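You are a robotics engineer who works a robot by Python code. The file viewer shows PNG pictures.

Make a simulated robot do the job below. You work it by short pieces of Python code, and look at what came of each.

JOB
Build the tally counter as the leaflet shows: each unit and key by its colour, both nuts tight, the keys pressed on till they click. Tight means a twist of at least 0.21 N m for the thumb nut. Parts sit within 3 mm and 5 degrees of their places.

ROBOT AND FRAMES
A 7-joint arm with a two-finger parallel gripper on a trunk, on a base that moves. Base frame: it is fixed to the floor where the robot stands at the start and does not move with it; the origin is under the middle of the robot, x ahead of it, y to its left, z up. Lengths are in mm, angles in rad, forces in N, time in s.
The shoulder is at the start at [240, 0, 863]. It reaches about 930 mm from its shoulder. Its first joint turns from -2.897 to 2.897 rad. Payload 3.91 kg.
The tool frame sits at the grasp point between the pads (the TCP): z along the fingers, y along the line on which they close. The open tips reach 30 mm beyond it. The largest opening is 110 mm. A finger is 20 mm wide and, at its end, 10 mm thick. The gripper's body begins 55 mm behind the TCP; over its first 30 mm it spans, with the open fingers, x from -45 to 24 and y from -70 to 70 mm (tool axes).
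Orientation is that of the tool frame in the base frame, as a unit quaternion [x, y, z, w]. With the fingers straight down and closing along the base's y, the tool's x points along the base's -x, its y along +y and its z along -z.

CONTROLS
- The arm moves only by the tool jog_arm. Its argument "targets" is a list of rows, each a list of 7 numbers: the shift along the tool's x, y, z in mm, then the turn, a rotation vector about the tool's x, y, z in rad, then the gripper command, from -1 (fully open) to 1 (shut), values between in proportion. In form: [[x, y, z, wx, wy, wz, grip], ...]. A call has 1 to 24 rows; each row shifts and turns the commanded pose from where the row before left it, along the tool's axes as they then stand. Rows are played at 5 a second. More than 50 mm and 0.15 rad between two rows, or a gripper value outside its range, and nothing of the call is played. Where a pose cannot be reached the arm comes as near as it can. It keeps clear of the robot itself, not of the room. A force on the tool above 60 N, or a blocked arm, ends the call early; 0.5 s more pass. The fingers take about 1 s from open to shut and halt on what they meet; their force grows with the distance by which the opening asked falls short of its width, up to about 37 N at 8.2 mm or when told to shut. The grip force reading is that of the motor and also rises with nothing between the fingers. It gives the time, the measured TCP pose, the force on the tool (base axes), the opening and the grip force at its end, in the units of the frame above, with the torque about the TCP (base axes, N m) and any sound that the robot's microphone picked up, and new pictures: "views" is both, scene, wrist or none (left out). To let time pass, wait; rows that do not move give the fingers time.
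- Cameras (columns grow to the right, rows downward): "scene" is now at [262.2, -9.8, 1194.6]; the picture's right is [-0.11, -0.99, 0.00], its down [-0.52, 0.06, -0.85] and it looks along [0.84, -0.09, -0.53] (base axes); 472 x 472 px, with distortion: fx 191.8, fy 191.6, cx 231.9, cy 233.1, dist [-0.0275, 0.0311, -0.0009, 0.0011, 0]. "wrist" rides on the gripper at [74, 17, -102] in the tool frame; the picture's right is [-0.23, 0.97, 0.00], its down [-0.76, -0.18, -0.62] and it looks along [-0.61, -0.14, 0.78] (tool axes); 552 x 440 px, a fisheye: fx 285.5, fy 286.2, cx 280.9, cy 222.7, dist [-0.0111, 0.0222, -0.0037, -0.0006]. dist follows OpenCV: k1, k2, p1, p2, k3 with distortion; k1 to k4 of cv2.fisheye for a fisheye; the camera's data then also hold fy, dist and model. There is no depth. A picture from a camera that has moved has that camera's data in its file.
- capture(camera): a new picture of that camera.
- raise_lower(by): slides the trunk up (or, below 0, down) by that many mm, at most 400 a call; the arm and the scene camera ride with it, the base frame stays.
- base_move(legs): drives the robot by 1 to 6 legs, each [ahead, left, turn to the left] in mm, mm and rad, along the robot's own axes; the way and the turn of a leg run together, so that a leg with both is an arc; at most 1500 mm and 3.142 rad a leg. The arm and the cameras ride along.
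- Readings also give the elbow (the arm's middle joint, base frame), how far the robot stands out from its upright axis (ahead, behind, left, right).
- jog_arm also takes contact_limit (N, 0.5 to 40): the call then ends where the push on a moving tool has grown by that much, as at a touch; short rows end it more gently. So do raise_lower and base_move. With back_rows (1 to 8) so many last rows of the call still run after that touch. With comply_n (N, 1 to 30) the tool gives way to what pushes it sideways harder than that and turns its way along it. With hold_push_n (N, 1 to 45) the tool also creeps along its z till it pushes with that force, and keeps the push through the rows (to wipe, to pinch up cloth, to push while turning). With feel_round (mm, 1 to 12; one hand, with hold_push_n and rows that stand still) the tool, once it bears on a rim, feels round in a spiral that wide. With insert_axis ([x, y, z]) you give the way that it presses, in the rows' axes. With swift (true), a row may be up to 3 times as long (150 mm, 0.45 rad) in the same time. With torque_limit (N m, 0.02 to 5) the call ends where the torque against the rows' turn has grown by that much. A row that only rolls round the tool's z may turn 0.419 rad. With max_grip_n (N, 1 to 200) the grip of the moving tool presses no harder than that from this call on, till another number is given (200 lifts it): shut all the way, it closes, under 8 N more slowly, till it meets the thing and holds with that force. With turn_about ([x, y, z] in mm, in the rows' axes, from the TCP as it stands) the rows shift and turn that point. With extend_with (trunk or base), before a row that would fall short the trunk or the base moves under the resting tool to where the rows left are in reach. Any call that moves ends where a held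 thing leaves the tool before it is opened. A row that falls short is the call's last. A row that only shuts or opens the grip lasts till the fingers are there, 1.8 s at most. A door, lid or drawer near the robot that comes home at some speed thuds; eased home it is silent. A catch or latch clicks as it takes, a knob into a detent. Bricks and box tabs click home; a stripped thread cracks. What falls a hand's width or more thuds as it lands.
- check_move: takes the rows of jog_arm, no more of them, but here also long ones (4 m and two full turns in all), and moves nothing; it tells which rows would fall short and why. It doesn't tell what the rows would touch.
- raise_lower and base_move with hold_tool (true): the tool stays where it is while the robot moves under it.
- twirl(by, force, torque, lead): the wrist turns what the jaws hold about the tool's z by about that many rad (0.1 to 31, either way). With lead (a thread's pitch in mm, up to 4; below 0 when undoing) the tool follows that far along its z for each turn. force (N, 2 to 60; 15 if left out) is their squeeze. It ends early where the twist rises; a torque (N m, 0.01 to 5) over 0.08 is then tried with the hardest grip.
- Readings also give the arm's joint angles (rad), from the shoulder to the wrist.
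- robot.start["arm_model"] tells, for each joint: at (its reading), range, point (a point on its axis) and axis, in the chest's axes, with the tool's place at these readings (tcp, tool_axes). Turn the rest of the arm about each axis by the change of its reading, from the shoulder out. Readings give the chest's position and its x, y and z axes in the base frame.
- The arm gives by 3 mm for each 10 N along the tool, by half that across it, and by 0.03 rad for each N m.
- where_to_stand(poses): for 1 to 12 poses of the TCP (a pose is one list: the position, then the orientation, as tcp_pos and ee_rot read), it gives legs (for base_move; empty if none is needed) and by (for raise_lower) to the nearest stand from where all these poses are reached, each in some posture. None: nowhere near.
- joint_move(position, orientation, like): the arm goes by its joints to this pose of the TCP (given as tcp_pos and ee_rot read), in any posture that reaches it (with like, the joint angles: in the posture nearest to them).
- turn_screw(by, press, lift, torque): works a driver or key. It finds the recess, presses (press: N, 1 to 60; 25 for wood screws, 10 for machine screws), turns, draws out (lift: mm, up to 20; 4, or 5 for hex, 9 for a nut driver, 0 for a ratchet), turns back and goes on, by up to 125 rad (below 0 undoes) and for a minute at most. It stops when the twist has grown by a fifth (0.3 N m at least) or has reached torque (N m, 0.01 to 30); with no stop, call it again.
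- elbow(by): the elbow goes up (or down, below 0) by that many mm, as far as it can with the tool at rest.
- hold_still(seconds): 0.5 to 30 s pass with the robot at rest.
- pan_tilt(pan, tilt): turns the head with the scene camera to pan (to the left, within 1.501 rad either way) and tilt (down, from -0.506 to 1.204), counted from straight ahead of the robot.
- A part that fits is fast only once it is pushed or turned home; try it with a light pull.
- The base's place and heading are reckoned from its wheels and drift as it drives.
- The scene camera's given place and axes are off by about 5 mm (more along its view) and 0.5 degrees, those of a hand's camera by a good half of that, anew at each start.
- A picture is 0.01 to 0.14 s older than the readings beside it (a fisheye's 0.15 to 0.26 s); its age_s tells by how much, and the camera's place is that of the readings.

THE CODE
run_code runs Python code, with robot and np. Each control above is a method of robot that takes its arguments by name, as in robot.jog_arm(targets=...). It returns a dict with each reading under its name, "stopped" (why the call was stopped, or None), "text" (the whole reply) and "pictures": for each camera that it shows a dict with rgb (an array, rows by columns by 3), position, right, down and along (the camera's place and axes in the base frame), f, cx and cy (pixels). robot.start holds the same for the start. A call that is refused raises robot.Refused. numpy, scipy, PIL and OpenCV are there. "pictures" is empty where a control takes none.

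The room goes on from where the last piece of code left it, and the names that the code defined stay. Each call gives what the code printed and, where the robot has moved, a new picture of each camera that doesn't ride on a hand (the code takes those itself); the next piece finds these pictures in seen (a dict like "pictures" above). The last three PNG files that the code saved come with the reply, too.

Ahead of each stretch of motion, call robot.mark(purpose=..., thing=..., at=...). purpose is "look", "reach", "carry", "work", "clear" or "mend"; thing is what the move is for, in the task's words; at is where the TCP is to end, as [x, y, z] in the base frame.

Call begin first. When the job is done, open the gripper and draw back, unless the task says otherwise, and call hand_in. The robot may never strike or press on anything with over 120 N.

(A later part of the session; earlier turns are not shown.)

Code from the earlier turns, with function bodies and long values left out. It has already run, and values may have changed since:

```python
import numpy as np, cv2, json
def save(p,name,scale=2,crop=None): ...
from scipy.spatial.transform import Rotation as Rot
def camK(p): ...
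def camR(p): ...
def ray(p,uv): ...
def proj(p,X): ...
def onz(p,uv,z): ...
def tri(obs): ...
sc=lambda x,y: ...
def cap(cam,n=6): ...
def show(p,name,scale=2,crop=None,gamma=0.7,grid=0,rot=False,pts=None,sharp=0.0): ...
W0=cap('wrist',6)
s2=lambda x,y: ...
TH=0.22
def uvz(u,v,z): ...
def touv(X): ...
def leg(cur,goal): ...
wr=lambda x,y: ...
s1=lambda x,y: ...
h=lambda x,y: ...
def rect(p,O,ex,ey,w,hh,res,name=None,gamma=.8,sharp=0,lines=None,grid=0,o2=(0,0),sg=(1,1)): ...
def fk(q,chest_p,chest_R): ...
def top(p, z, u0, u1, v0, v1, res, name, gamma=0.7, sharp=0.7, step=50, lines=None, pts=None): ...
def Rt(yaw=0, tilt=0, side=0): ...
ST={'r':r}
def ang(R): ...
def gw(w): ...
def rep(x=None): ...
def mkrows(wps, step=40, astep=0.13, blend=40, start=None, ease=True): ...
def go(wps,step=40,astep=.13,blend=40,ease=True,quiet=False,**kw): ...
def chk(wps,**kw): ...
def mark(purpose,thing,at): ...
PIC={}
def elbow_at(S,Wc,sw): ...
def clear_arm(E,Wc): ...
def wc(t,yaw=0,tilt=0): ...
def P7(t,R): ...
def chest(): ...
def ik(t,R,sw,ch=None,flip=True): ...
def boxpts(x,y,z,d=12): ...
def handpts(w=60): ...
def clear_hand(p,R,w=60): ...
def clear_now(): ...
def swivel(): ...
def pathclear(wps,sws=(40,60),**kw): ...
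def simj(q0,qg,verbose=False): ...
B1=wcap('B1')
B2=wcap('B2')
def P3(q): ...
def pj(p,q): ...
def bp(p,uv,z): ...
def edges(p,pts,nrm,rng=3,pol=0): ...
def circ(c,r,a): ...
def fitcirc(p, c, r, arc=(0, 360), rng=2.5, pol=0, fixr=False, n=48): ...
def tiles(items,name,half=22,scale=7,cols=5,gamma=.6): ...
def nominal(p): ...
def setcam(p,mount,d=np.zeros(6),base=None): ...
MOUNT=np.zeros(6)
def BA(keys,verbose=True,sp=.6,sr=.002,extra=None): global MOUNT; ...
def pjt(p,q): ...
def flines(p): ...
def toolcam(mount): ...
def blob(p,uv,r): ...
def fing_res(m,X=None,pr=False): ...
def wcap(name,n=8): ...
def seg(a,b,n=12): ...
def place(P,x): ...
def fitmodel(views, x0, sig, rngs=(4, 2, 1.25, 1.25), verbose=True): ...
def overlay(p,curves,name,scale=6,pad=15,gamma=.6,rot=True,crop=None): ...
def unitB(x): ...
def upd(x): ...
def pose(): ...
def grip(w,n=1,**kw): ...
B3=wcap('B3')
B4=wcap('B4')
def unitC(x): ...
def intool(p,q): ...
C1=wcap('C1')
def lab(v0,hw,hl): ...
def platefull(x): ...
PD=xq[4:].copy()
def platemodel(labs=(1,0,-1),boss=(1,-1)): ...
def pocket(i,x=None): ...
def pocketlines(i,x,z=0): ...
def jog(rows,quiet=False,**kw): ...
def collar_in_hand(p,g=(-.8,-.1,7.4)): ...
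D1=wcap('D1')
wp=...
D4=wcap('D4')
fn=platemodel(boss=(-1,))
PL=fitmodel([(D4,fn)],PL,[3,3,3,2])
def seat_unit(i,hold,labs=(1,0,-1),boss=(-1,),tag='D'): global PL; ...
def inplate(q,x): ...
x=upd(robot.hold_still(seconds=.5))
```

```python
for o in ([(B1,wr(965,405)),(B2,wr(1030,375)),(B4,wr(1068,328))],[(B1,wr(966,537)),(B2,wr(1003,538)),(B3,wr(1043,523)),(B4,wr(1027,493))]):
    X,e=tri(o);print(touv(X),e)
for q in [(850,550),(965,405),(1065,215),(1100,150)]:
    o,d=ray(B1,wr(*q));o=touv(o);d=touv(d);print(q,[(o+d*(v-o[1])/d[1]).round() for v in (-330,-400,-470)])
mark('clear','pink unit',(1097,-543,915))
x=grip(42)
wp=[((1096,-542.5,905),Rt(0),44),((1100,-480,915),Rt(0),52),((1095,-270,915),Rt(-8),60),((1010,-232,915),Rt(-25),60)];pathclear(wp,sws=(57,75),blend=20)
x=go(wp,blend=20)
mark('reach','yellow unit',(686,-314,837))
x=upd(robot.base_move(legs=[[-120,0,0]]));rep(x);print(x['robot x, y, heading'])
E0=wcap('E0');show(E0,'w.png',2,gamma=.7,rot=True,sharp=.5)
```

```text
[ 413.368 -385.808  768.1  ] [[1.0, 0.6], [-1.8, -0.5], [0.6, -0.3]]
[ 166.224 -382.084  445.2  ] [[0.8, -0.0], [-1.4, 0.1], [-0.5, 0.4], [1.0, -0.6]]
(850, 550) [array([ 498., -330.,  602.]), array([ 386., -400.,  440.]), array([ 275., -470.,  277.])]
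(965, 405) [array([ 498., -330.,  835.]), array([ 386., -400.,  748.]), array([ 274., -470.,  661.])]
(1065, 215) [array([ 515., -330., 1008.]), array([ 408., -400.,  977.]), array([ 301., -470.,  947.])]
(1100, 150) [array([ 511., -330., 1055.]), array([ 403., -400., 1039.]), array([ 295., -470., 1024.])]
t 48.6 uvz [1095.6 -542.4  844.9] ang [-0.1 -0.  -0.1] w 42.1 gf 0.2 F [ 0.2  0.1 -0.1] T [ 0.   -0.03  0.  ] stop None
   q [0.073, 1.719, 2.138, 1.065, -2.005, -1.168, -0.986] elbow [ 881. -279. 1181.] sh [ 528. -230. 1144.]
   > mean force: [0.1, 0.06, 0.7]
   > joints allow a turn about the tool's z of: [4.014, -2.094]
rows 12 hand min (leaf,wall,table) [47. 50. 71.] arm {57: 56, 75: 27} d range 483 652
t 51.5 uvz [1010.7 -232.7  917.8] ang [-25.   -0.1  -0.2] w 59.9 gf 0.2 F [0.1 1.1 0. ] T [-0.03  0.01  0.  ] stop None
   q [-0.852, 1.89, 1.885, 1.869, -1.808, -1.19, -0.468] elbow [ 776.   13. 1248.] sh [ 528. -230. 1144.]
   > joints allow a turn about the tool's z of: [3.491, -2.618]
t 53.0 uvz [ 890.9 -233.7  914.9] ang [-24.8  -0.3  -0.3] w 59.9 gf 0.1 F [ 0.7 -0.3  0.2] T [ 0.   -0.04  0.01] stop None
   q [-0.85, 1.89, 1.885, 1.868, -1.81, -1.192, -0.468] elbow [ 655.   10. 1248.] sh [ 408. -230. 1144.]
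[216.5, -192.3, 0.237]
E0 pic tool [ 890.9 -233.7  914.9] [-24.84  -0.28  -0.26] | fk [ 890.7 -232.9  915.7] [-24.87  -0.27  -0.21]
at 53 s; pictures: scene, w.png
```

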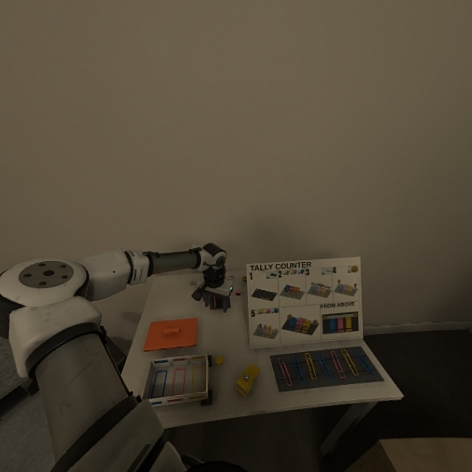

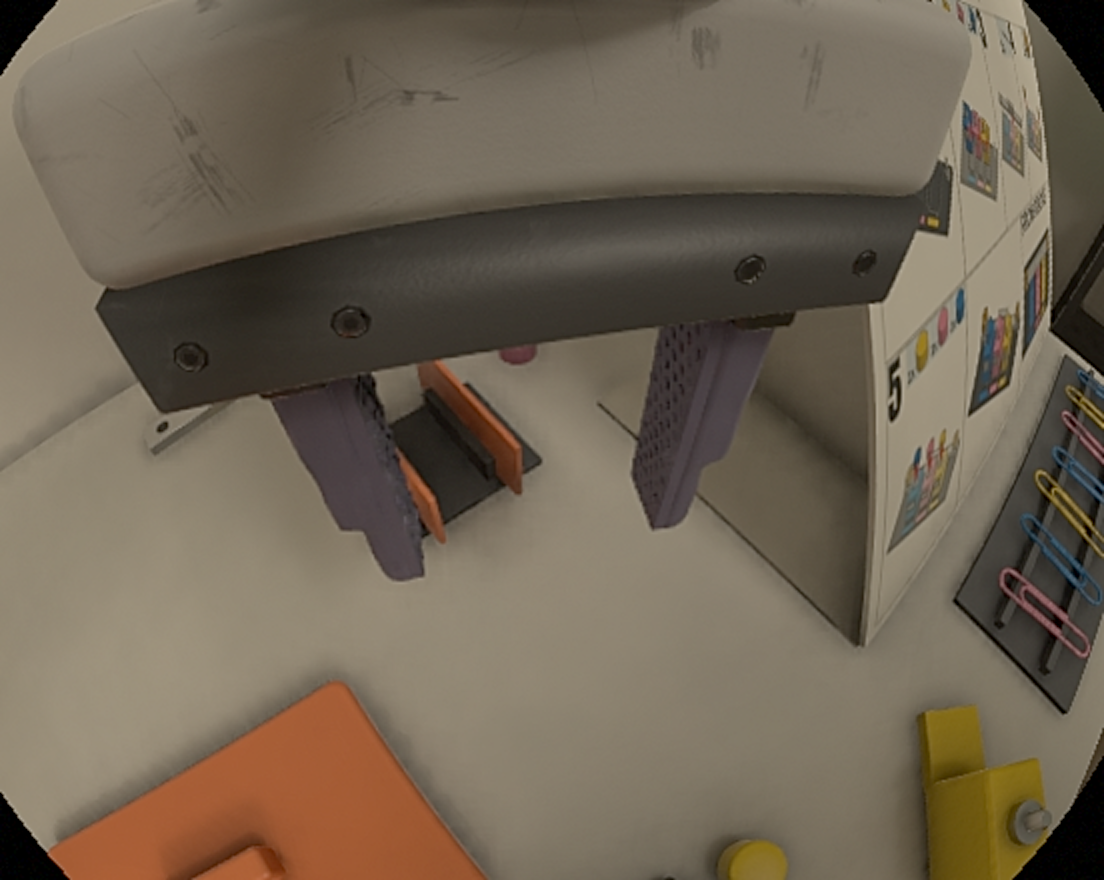

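```python
c=bp(E0,wr(1029,823),829.5);t1=bp(E0,wr(922,713),783);t2=bp(E0,wr(975,707),783);m=(t1+t2)/2-c;yw=np.degrees(np.arctan2(m[1],m[0]));print(c,yw,bp(E0,wr(861,646),777))
wp=[((770,-262,905),Rt(-36)),((c[0],c[1],897),Rt(yw)),((c[0],c[1],878),Rt(yw))];pathclear(wp,blend=20);chk(wp,blend=20)
x=go(wp,blend=20)
E1=wcap('E1');show(E1,'w.png',2,gamma=.7,rot=True,sharp=.5)
c,rr,e,_=fitcirc(E1,c,8.9,rng=7,arc=(50,310));print(c,rr,e)
xk=fitmodel([(E1,unitC)],[*c,yw,32.5,8.9],[5,5,.01,5,3,1]);_=overlay(E1,unitC(xk),'x2.png',7,pad=25)
```

```text
[ 687.995 -313.044  829.5  ] -44.618734114017194 [ 786.93  -348.528  777.   ]
rows 8 hand min (leaf,wall,table) [ 24. 265.  83.] arm {40: 89, 60: 89} d range 297 467
8 every row is in reach
t 55.7 uvz [ 690.3 -312.1  880.1] ang [-44.8  -0.1   0.2] w 59.9 gf 0.0 F [ 0.1 -0.5  0.5] T [0.01 0.02 0.02] stop None
   q [-0.848, 1.864, 1.904, 2.485, -1.492, -1.141, -0.805] elbow [ 657.   14. 1238.] sh [ 407. -231. 1143.]
   > joints allow a turn about the tool's z of: [3.665, -2.269]
E1 pic tool [ 690.3 -312.1  880.1] [-44.75  -0.06   0.23] | fk [ 688.  -313.1  877.3] [-44.82  -0.15   0.14]
[ 690.717 -313.807  829.5  ] 9.274146425526995 0.11138919438417988
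fit [ 690.88 -313.28  829.5   -43.57   33.07    9.05] sd [0.12 0.15 0.01 0.42 0.18 0.13] med px 0.34
at 56 s; pictures: scene, w.png, x2.png
```

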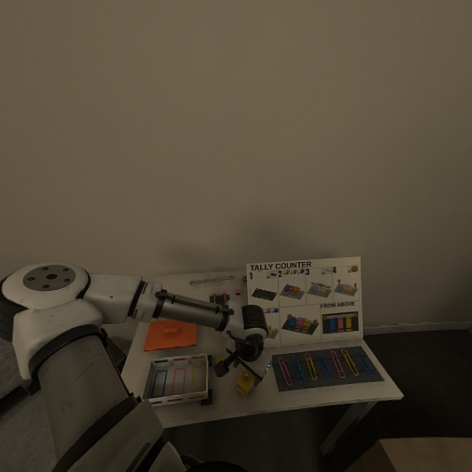

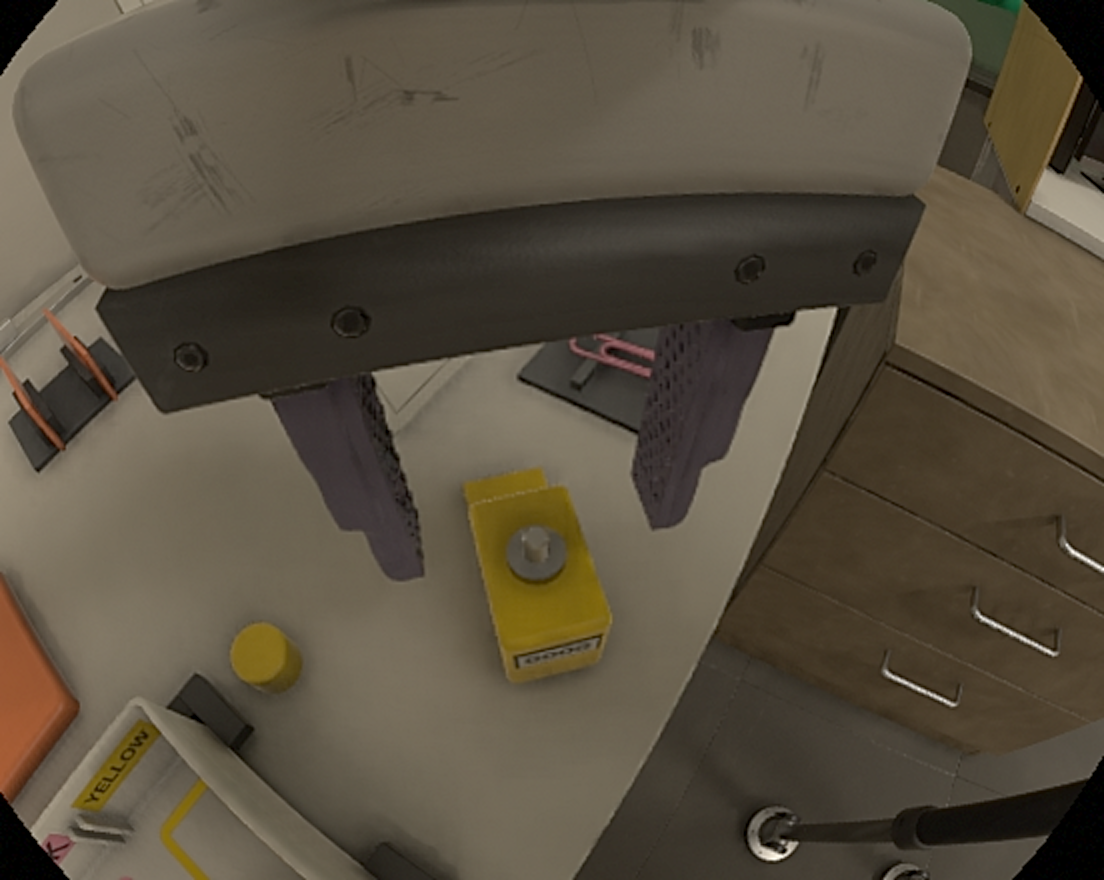

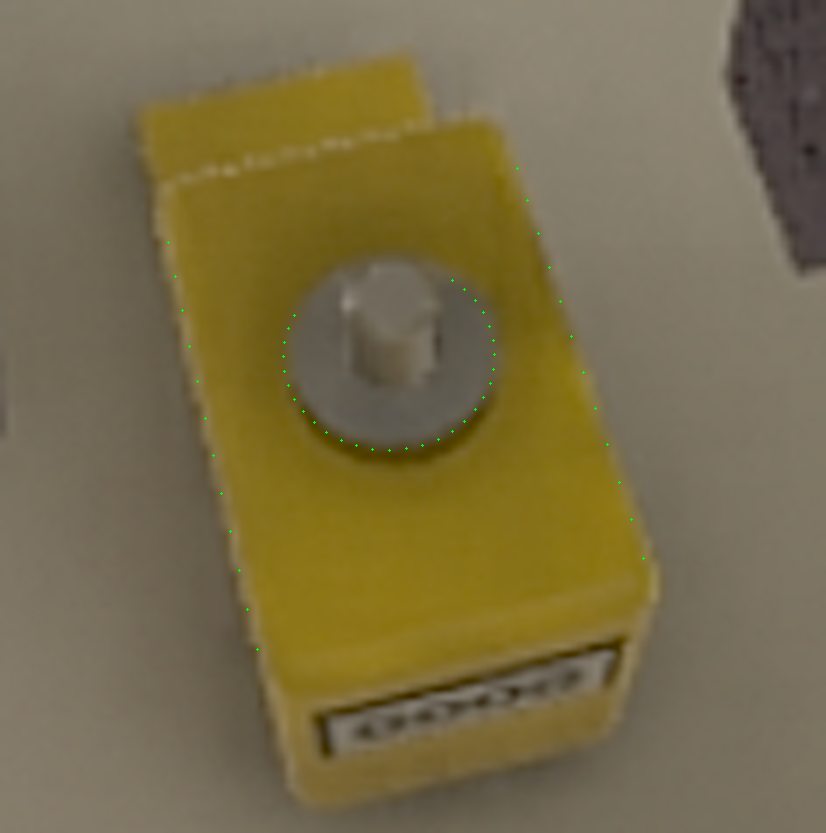

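```python
def fuse(p,x):
    t,R=nominal(p);tp,tR,_,_=fk(x['joint angles'],np.array(x['chest position']),np.array(x['chest axes']).T)
    u_,_,vt=np.linalg.svd(tR);tR=u_@vt
    return np.r_[.55*(tp-t),.5*Rot.from_matrix(tR@R.T).as_rotvec()]
def upd(x):
    if 'tcp_pos' in x:
        ST['r']=x;p=robot.capture(camera='wrist')['pictures']['wrist'];setcam(p,MOUNT,fuse(p,x));ST['pose']=(p['T'],p['TR'])
    return x
def wcap(name,n=8):
    p=cap('wrist',n); p['w']=ST['r']['gripper_width'];p['base']=ST['r']['robot x, y, heading'];p['q']=ST['r']['joint angles'];p['chest']=chest(); PIC[name]=p;p['d']=fuse(p,ST['r']); setcam(p,MOUNT,p['d']); return p
_=upd(ST['r']);E1=wcap('E1')
xk=fitmodel([(E1,unitC)],[689.5,-313.5,829.5,-44,32.5,8.9],[5,5,.01,5,3,1])
x=go([((xk[0]-.5,xk[1]+.5,837),Rt(-43.8),48)],step=22)
E2=wcap('E2');c,rr,e,_=fitcirc(E2,xk[:3],8.9,rng=6,arc=(50,310));print(c,rr,e,intool(E2,c))
if e<.15 and abs(rr-9)<.5 and abs(intool(E2,c)[1])<2.5:
    x=grip(0);E3=wcap('E3');show(E3,'w.png',2,gamma=.7,rot=True,sharp=.5)
    ch=collar_in_hand(E3,intool(E2,c)*[1,0,0]+[0,0,7.4])
    show(E3,'x.png',7,(225,105,345,255),gamma=.6,grid=10,sharp=.5)
else: show(E2,'w.png',2,gamma=.7,rot=True,sharp=.5)
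```

```text
fit [ 689.13 -313.02  829.5   -43.1    32.88    8.85] sd [0.11 0.14 0.01 0.37 0.16 0.12] med px 0.28
t 56.9 uvz [ 688.8 -311.9  836.7] ang [-43.8   0.    0.1] w 47.4 gf 0.0 F [-0.8  1.1  0.5] T [ 0.02 -0.03 -0.01] stop None
   q [-0.808, 1.789, 2.032, 2.45, -1.349, -1.112, -0.86] elbow [ 670.   10. 1208.] sh [ 407. -230. 1146.]
   > joints allow a turn about the tool's z of: [3.84, -2.269]
[ 687.922 -314.384  829.5  ] 9.116198113686014 0.05529214060503876 [-1.088 -2.356  7.185]
t 57.9 uvz [ 688.8 -311.9  836.8] ang [-43.8   0.    0.1] w 33.0 gf 37.6 F [-0.2 -0.2  0.2] T [-0.02 -0.04 -0.04] stop None
   q [-0.808, 1.789, 2.032, 2.45, -1.349, -1.112, -0.86] elbow [ 670.   10. 1208.] sh [ 407. -230. 1146.]
   > mean force: [-0.32, 0.17, 0.06]
   > joints allow a turn about the tool's z of: [3.84, -2.269]
collar in hand [-1.15 -0.25  7.4 ] 9.1 0.04
at 58 s; pictures: scene, w.png, x.png
```

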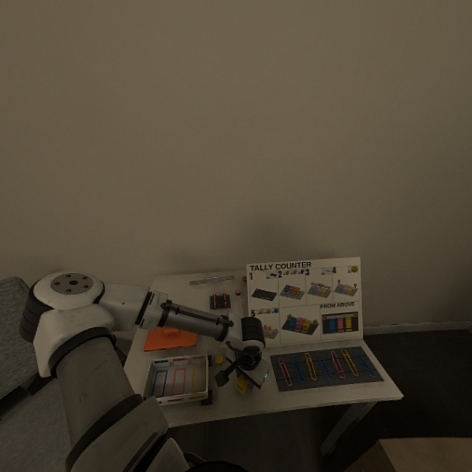

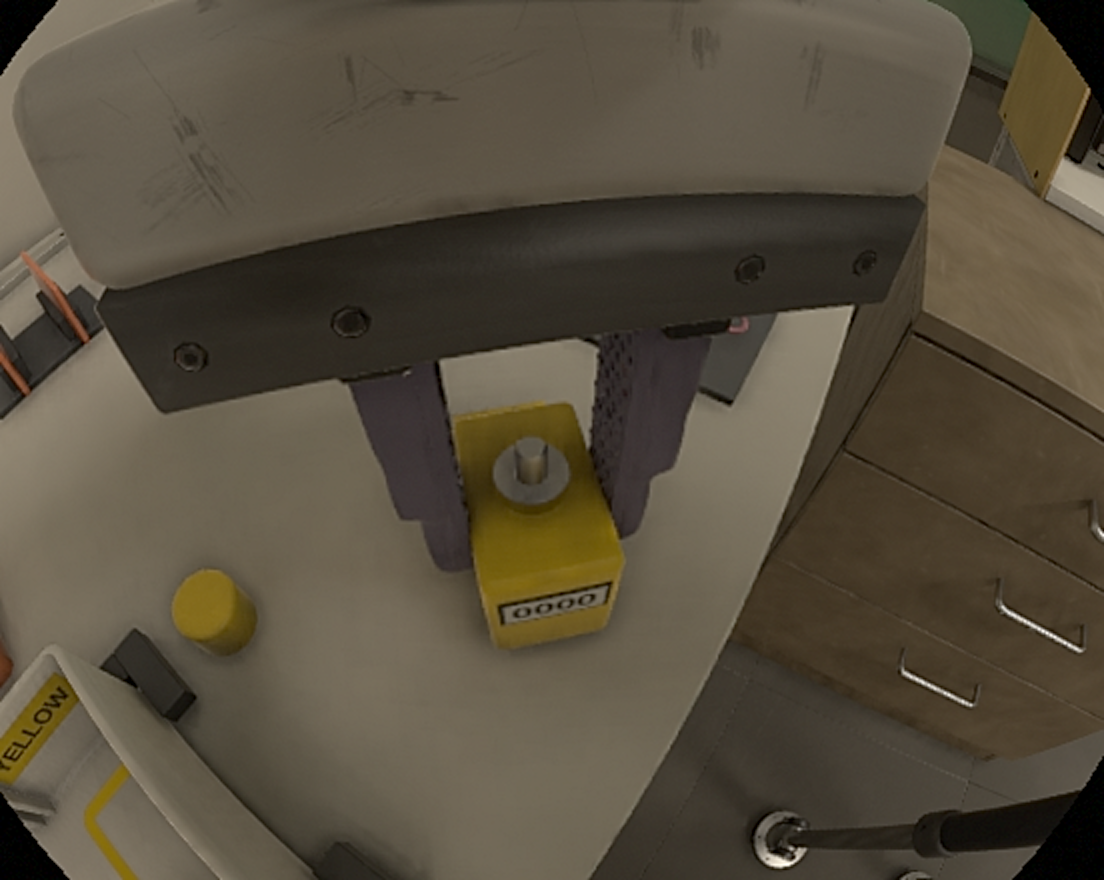

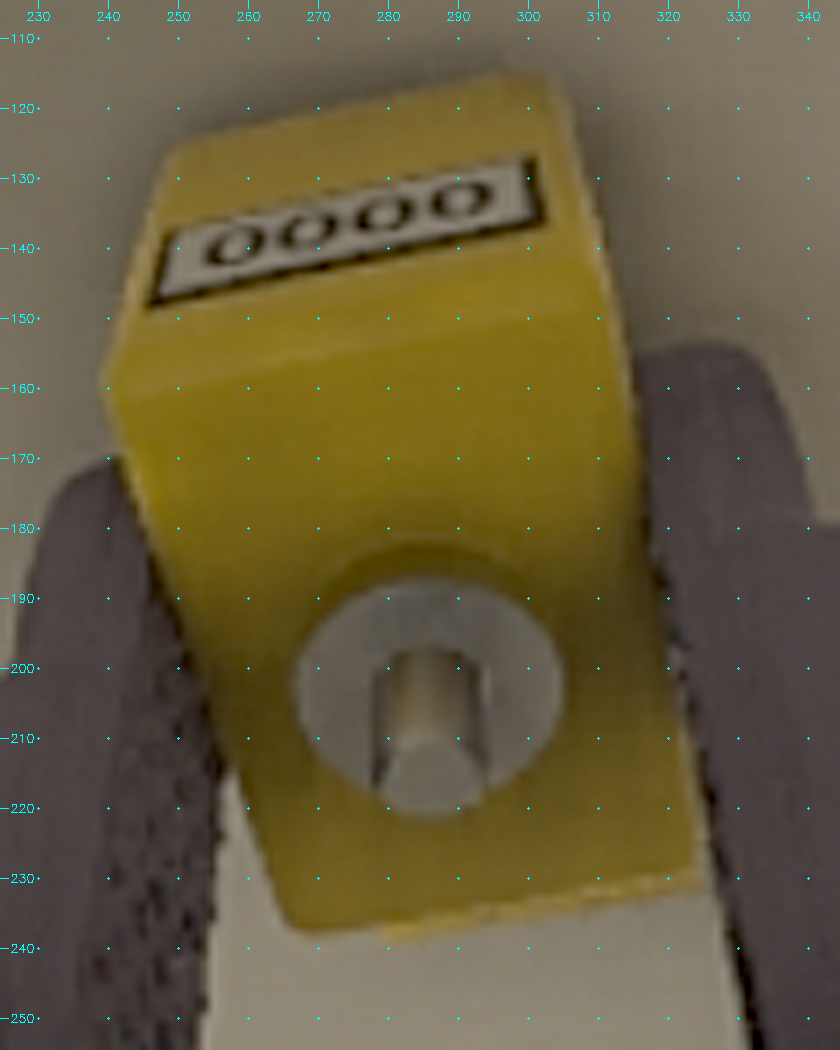

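```python
bx=ST['r']['robot x, y, heading'];print('base',touv([bx[0],bx[1],0]))
for z in (0,30,100): print(z,bp(E3,wr(780,838),z),bp(E3,wr(918,890),z))
X,e=tri([(E3,wr(780,838)),(E1,wr(772,833))]);print('foot',touv(X),e)
for o in ([(B1,wr(877,335)),(B2,wr(912,310)),(B3,wr(950,277)),(E1,wr(1065,548)),(E3,wr(1094,530))],[(B1,wr(840,405)),(B2,wr(868,392)),(E1,wr(978,614)),(E3,wr(1001,607))],[(B2,wr(978,316)),(B3,wr(1018,286)),(B1,wr(940,338)),(B4,wr(985,282))]):
    X,e=tri(o);print('handle',touv(X),e)
print('drawer foot',bp(E3,wr(740,643),0),bp(E3,wr(995,760),0))
SE=cap('scene');show(SE,'s.png',4,(100,300,472,472),gamma=.45,grid=20)
W0c=dict(W0);setcam(W0c,MOUNT);print('left leg (start frame)',bp(W0c,(389,63),0),bp(W0c,(393,61),0),'table corner',bp(W0c,(536,119),775),'yel collar',bp(W0c,(359,241),830))
```

```text
base [ 168.806 -234.9      0.   ]
0 [ 296.217 -399.074    0.   ] [   3.323 -408.016    0.   ]
30 [ 307.335 -394.331   30.   ] [  23.788 -402.988   30.   ]
100 [ 333.277 -383.264  100.   ] [  71.539 -391.255  100.   ]
foot [ 313.876 -391.739   47.4  ] [[-0.0, 0.1], [0.0, -0.1]]
handle [ 312.537 -640.134  620.9  ] [[0.0, -1.0], [-0.9, -0.5], [1.0, 0.8], [0.1, 1.3], [-0.9, -0.2]]
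handle [ 295.789 -657.292  443.9  ] [[-0.1, -1.2], [-0.3, -0.2], [-0.3, 1.0], [-0.2, 1.1]]
handle [ 190.863 -630.242  626.4  ] [[-1.2, -0.4], [1.0, 0.3], [0.1, -0.7], [0.2, 0.9]]
drawer foot [ 514.014 -673.436    0.   ] [ -76.988 -687.818   -0.   ]
left leg (start frame) [652.11   45.083   0.   ] [649.337  64.38    0.   ] table corner [623.318  64.065 775.   ] yel collar [ 684.525 -317.481  830.   ]
at 58 s; pictures: s.png
```

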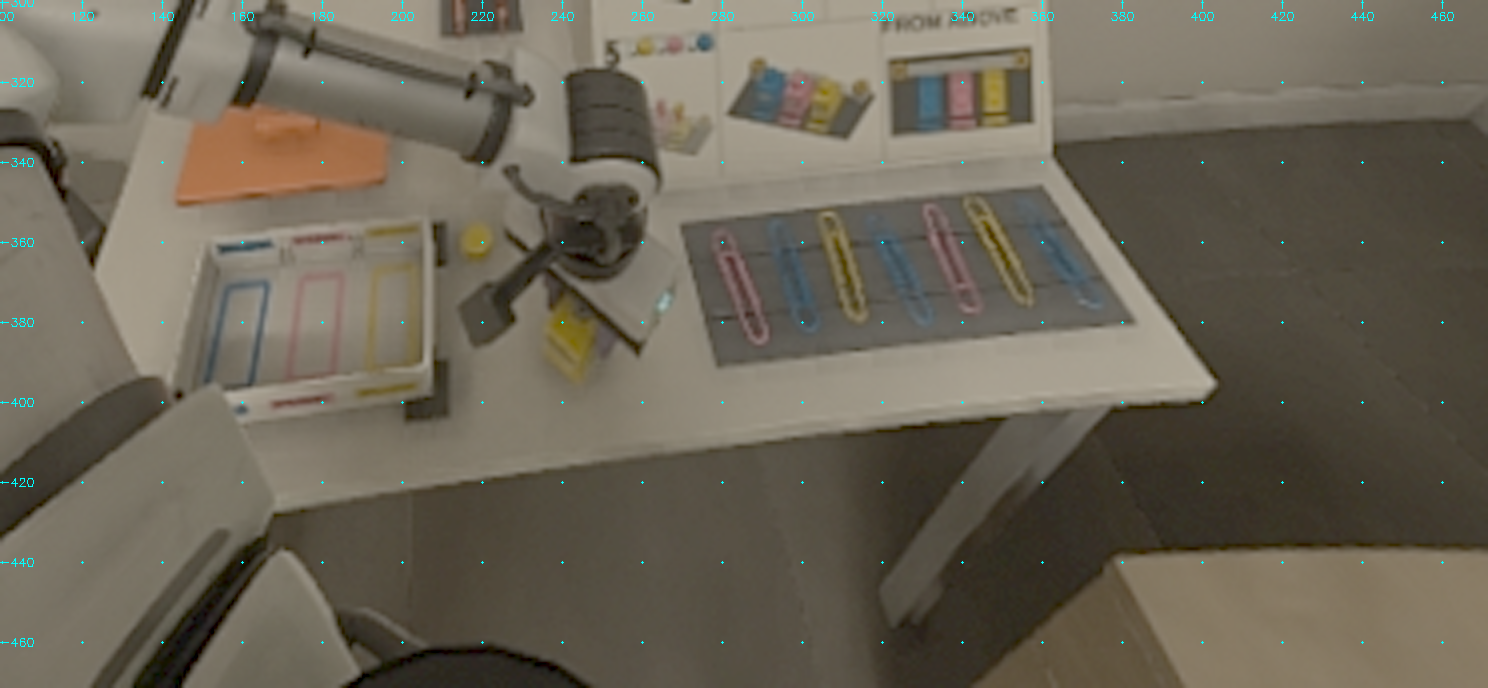

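```python
mark('carry','yellow unit',(1096,-595,847))
wp=[((692,-310,905),Rt(-42)),((790,-232,920),Rt(-28)),((1030,-225,925),Rt(-5))];pathclear(wp,sws=(57,75),blend=30)
x=go(wp,blend=30)
g=uvz(390,-260,0)
x=upd(robot.base_move(legs=[leg(x['robot x, y, heading'],[g[0],g[1],TH-.2])],hold_tool=True));rep(x);print(x['robot x, y, heading'],clear_now())
E4=wcap('E4');show(E4,'w.png',2,gamma=.7,rot=True,sharp=.5);_=top(E4,785,950,1230,-680,-80,.42,'t1.png')
```

```text
rows 12 hand min (leaf,wall,table) [ 29. 120.  63.] arm {57: 87, 75: 87} d range 301 623
t 60.8 uvz [1029.4 -224.2  924.4] ang [-4.9 -0.1  0. ] w 33.0 gf 36.9 F [ 0.3 -0.4 -1.2] T [0.02 0.03 0.02] stop None
   q [-0.602, 1.719, 1.82, 1.265, -1.792, -1.384, -0.52] elbow [ 720.  -51. 1189.] sh [ 408. -231. 1145.]
   > joints allow a turn about the tool's z of: [3.491, -2.618]
t 65.7 uvz [1031.1 -226.6  923.4] ang [-5.  -0.1 -0.3] w 33.0 gf 37.1 F [ 0.2  0.4 -0.3] T [0.   0.01 0.02] stop None
   q [-1.421, 1.878, 1.798, 2.115, -1.733, -1.222, -0.745] elbow [ 778.    1. 1246.] sh [ 626. -309. 1145.]
[438.1, -167.3, 0.014] ('hand(leaf,wall,table)', (np.float64(77.0), np.float64(118.0), np.float64(128.0)), 'arm', np.float64(115.0), 'sw', np.float64(68.0))
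at 66 s; pictures: scene, w.png, t1.png
```

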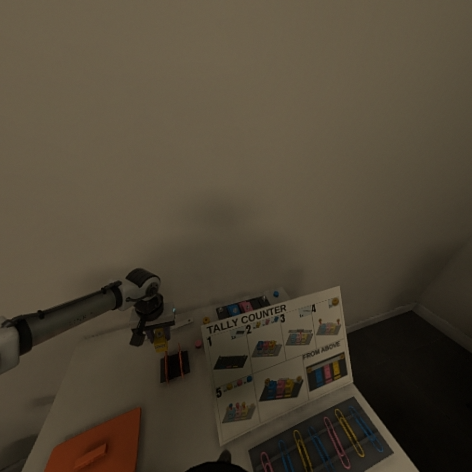

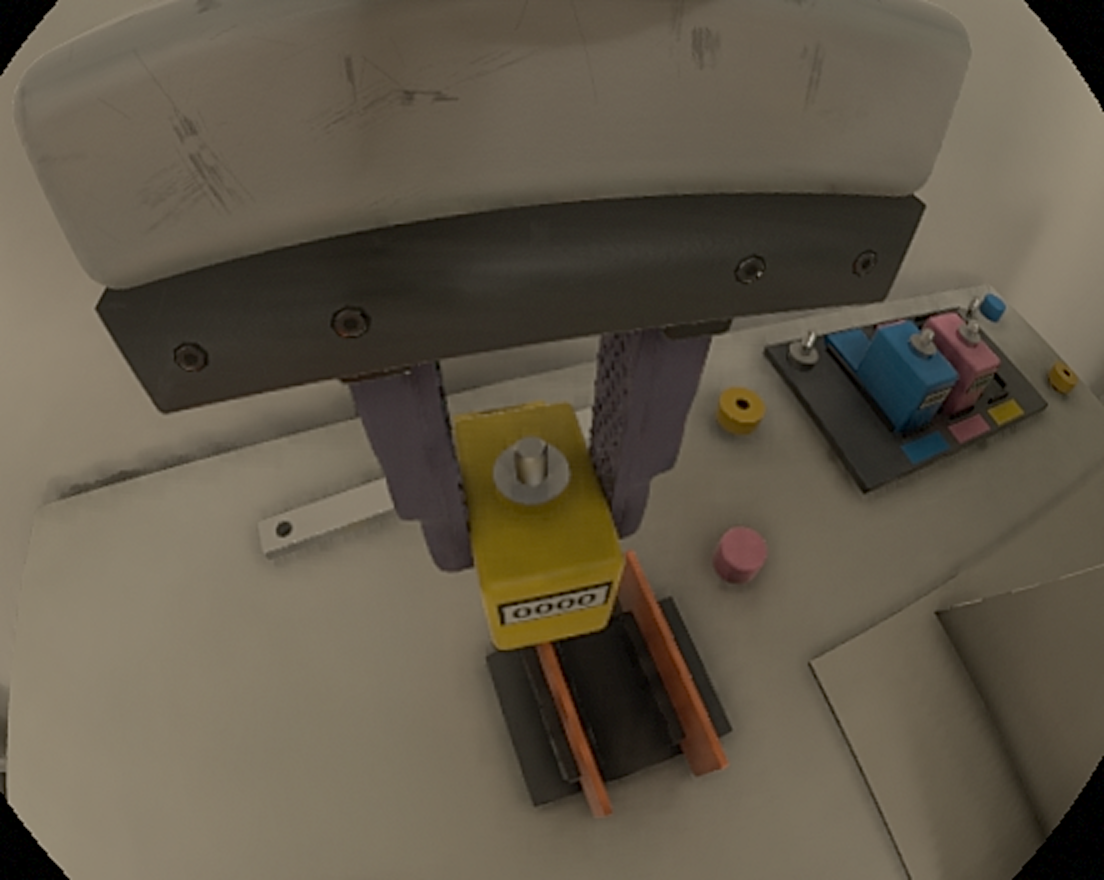

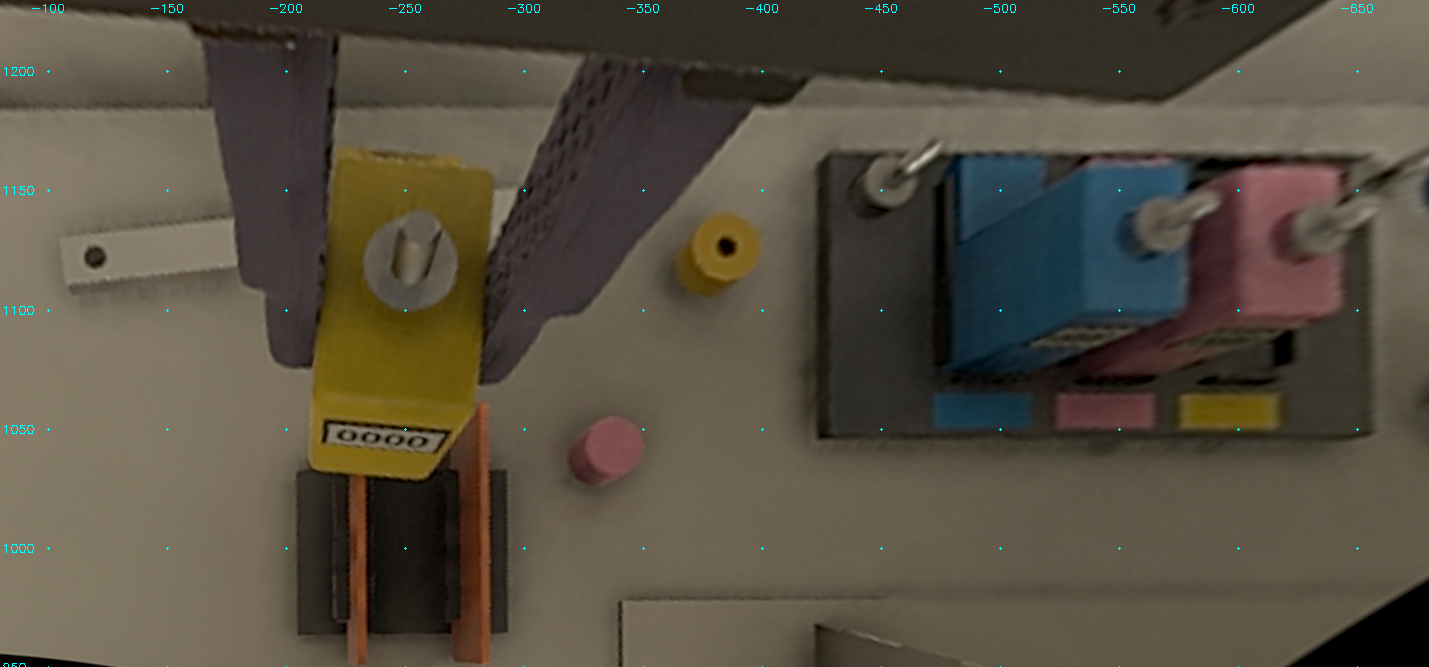

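```python
wp=[((1097,-310,930),Rt(0)),((1096,-595.5,930),Rt(0)),((1096,-595.5,905),Rt(0))];pathclear(wp+[((1096,-595.5,846),Rt(0))],sws=(57,75),blend=18)
x=go(wp,blend=18);print(clear_now())
p=wcap('E4b');fn=platemodel(boss=(-1,));PL=fitmodel([(p,fn)],PL,[3,3,3,2],rngs=(6,4,2,1.25));_=overlay(p,fn(PL)+pocketlines(-1,PL),'x0.png',4,pad=60)
d=intool(p,pocket(-1));print(d);ch=collar_in_hand(p)
assert abs(d[0]+19.7)<4 and abs(d[1])<4 and abs(d[2]-119.5)<4 and abs(PL[3])<1
seat_unit(-1,np.array([-19.5,-.2,61.]),tag='E')
```

```text
rows 13 hand min (leaf,wall,table) [44. 53. 51.] arm {57: 81, 75: 58} d range 425 559
t 68.6 uvz [1096.2 -595.8  904.9] ang [-0.3  0.1 -0.2] w 33.0 gf 36.8 F [ 0.8 -0.2 -0.8] T [ 0.01 -0.    0.03] stop None
   q [-0.421, 1.759, 1.848, 1.602, -1.756, -1.29, -1.328] elbow [ 979. -266. 1203.] sh [ 625. -309. 1145.]
   > joints allow a turn about the tool's z of: [4.363, -1.92]
('hand(leaf,wall,table)', (np.float64(46.0), np.float64(54.0), np.float64(110.0)), 'arm', np.float64(96.0), 'sw', np.float64(71.0))
fit [1058.08 -542.8   787.16   -0.07] sd [0.08 0.08 0.31 0.07] med px 0.14
[-19.352   0.932 117.773]
collar in hand [-1.1  -0.28  7.4 ] 9.25 0.06
t 70.4 uvz [1095.1 -595.1  857.7] ang [ 0.2  0.  -0.1] w 33.0 gf 36.6 F [-0.2  0.2 -0.5] T [-0.02  0.   -0.01] stop None
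   q [-0.403, 1.696, 1.908, 1.587, -1.698, -1.232, -1.346] elbow [ 983. -268. 1177.] sh [ 626. -309. 1144.]
   > joints allow a turn about the tool's z of: [4.363, -1.92]
('hand(leaf,wall,table)', (np.float64(66.0), np.float64(55.0), np.float64(63.0)), 'arm', np.float64(70.0), 'sw', np.float64(71.0))
fit [1056.67 -543.47  787.37   -0.19] sd [0.06 0.07 0.19 0.06] med px 0.17
to go [ 0.386 -0.72   9.324]
t 71.8 uvz [1096.2 -595.   847.3] ang [ 0.2 -0.  -0. ] w 33.0 gf 37.6 F [ 1.3 -1.   0.2] T [-0.02 -0.09 -0.02] stop None
   q [-0.398, 1.677, 1.918, 1.574, -1.684, -1.225, -1.344] elbow [ 984. -272. 1170.] sh [ 626. -309. 1144.]
   > joints allow a turn about the tool's z of: [4.363, -1.92]
fit [1058.33 -542.22  787.61   -0.15] sd [0.06 0.07 0.19 0.06] med px 0.2
left [-0.311  0.358 -1.351] ('hand(leaf,wall,table)', (np.float64(72.0), np.float64(54.0), np.float64(52.0)), 'arm', np.float64(64.0), 'sw', np.float64(71.0))
collar in hand [-1.17 -0.27  7.4 ] 9.13 0.07
at 72 s; pictures: scene, x0.png, x.png
```

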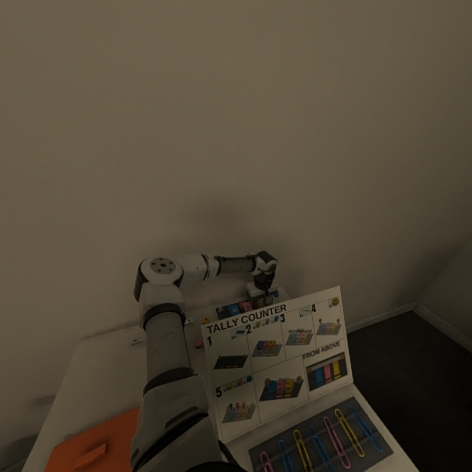

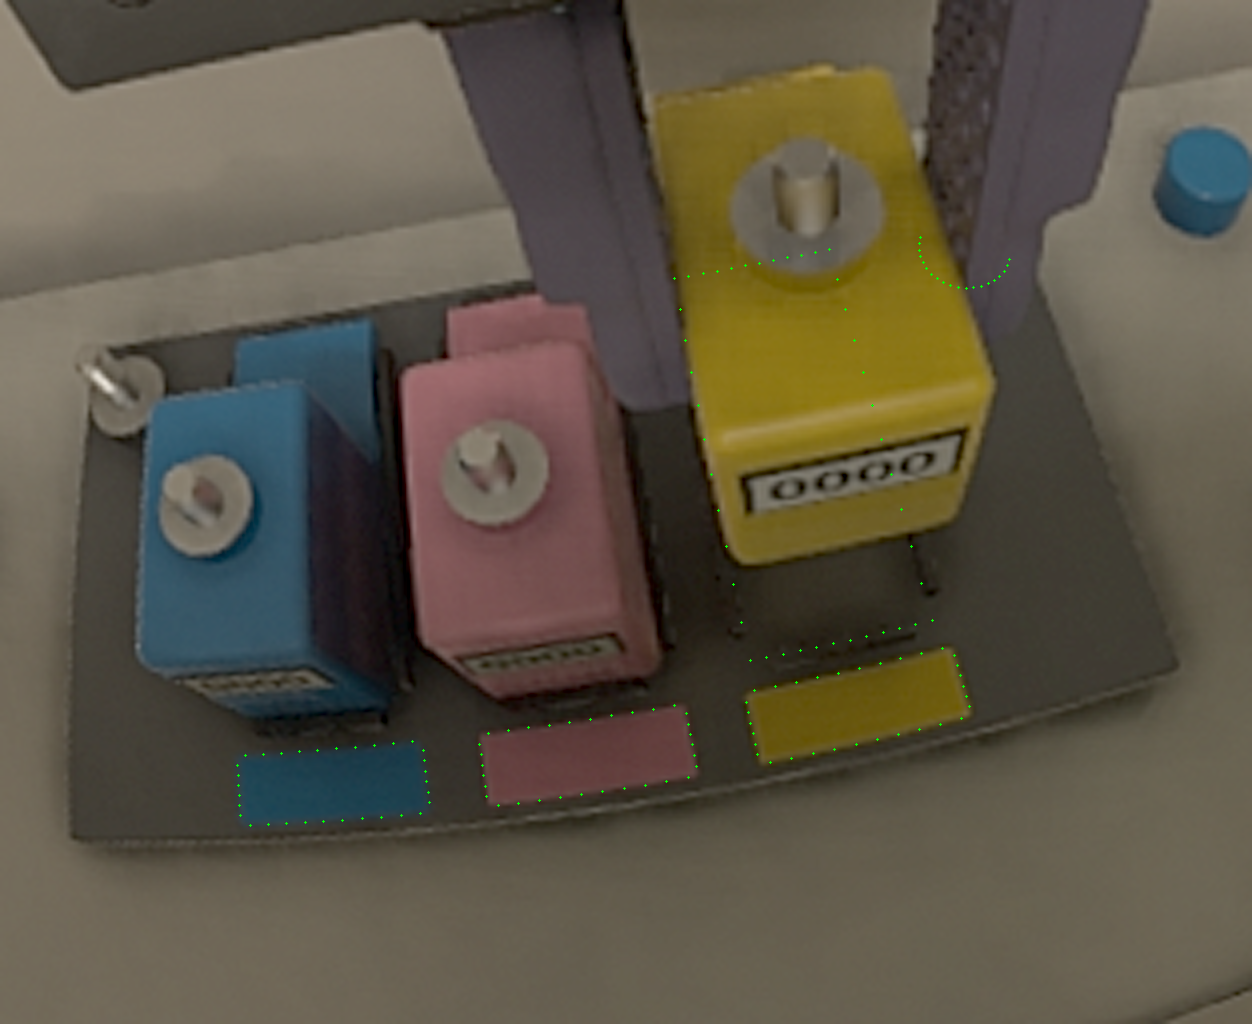

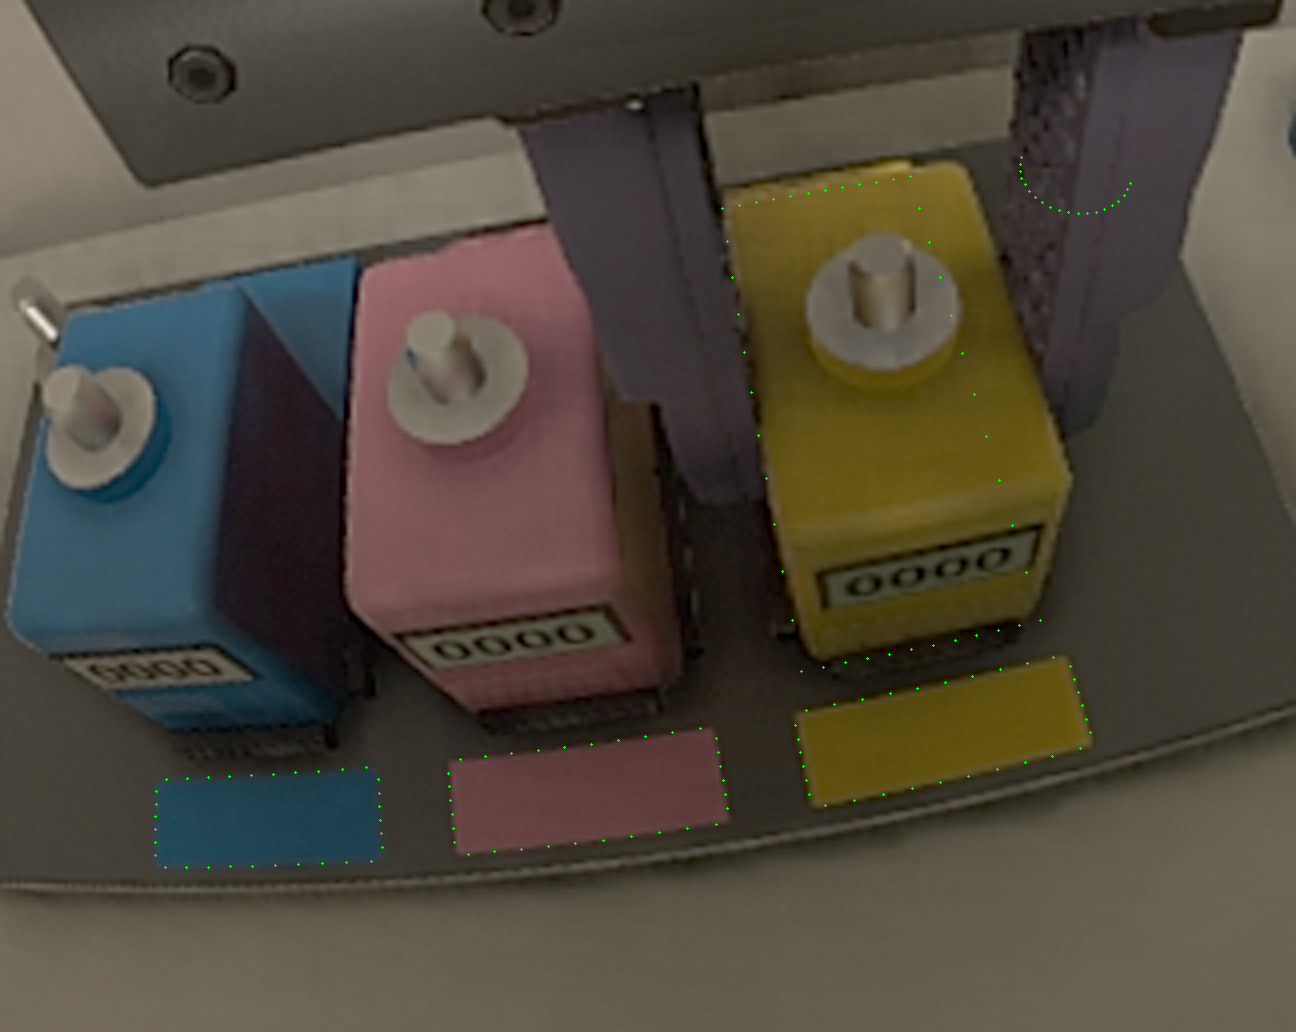

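```python
mark('clear','yellow unit',(1096,-595,905))
x=grip(42)
show(D1,'d1.png',8,(0,130,130,260),gamma=.6,grid=10,sharp=.5)
show(C1,'c1.png',6,(325,85,552,180),gamma=.8,grid=10,sharp=.7)
show(B1,'b1.png',8,(465,90,530,200),gamma=.8,grid=10,sharp=.7)
```

```text
t 72.6 uvz [1094.7 -595.3  845.9] ang [ 0.1 -0.   0. ] w 41.9 gf 0.1 F [0.  0.1 0.2] T [ 0.02 -0.   -0.03] stop None
   q [-0.398, 1.677, 1.92, 1.58, -1.681, -1.223, -1.347] elbow [ 984. -272. 1170.] sh [ 626. -309. 1144.]
   > mean force: [1.19, 0.74, -0.2]
   > joints allow a turn about the tool's z of: [4.363, -1.92]
at 73 s; pictures: scene, d1.png, c1.png, b1.png
```

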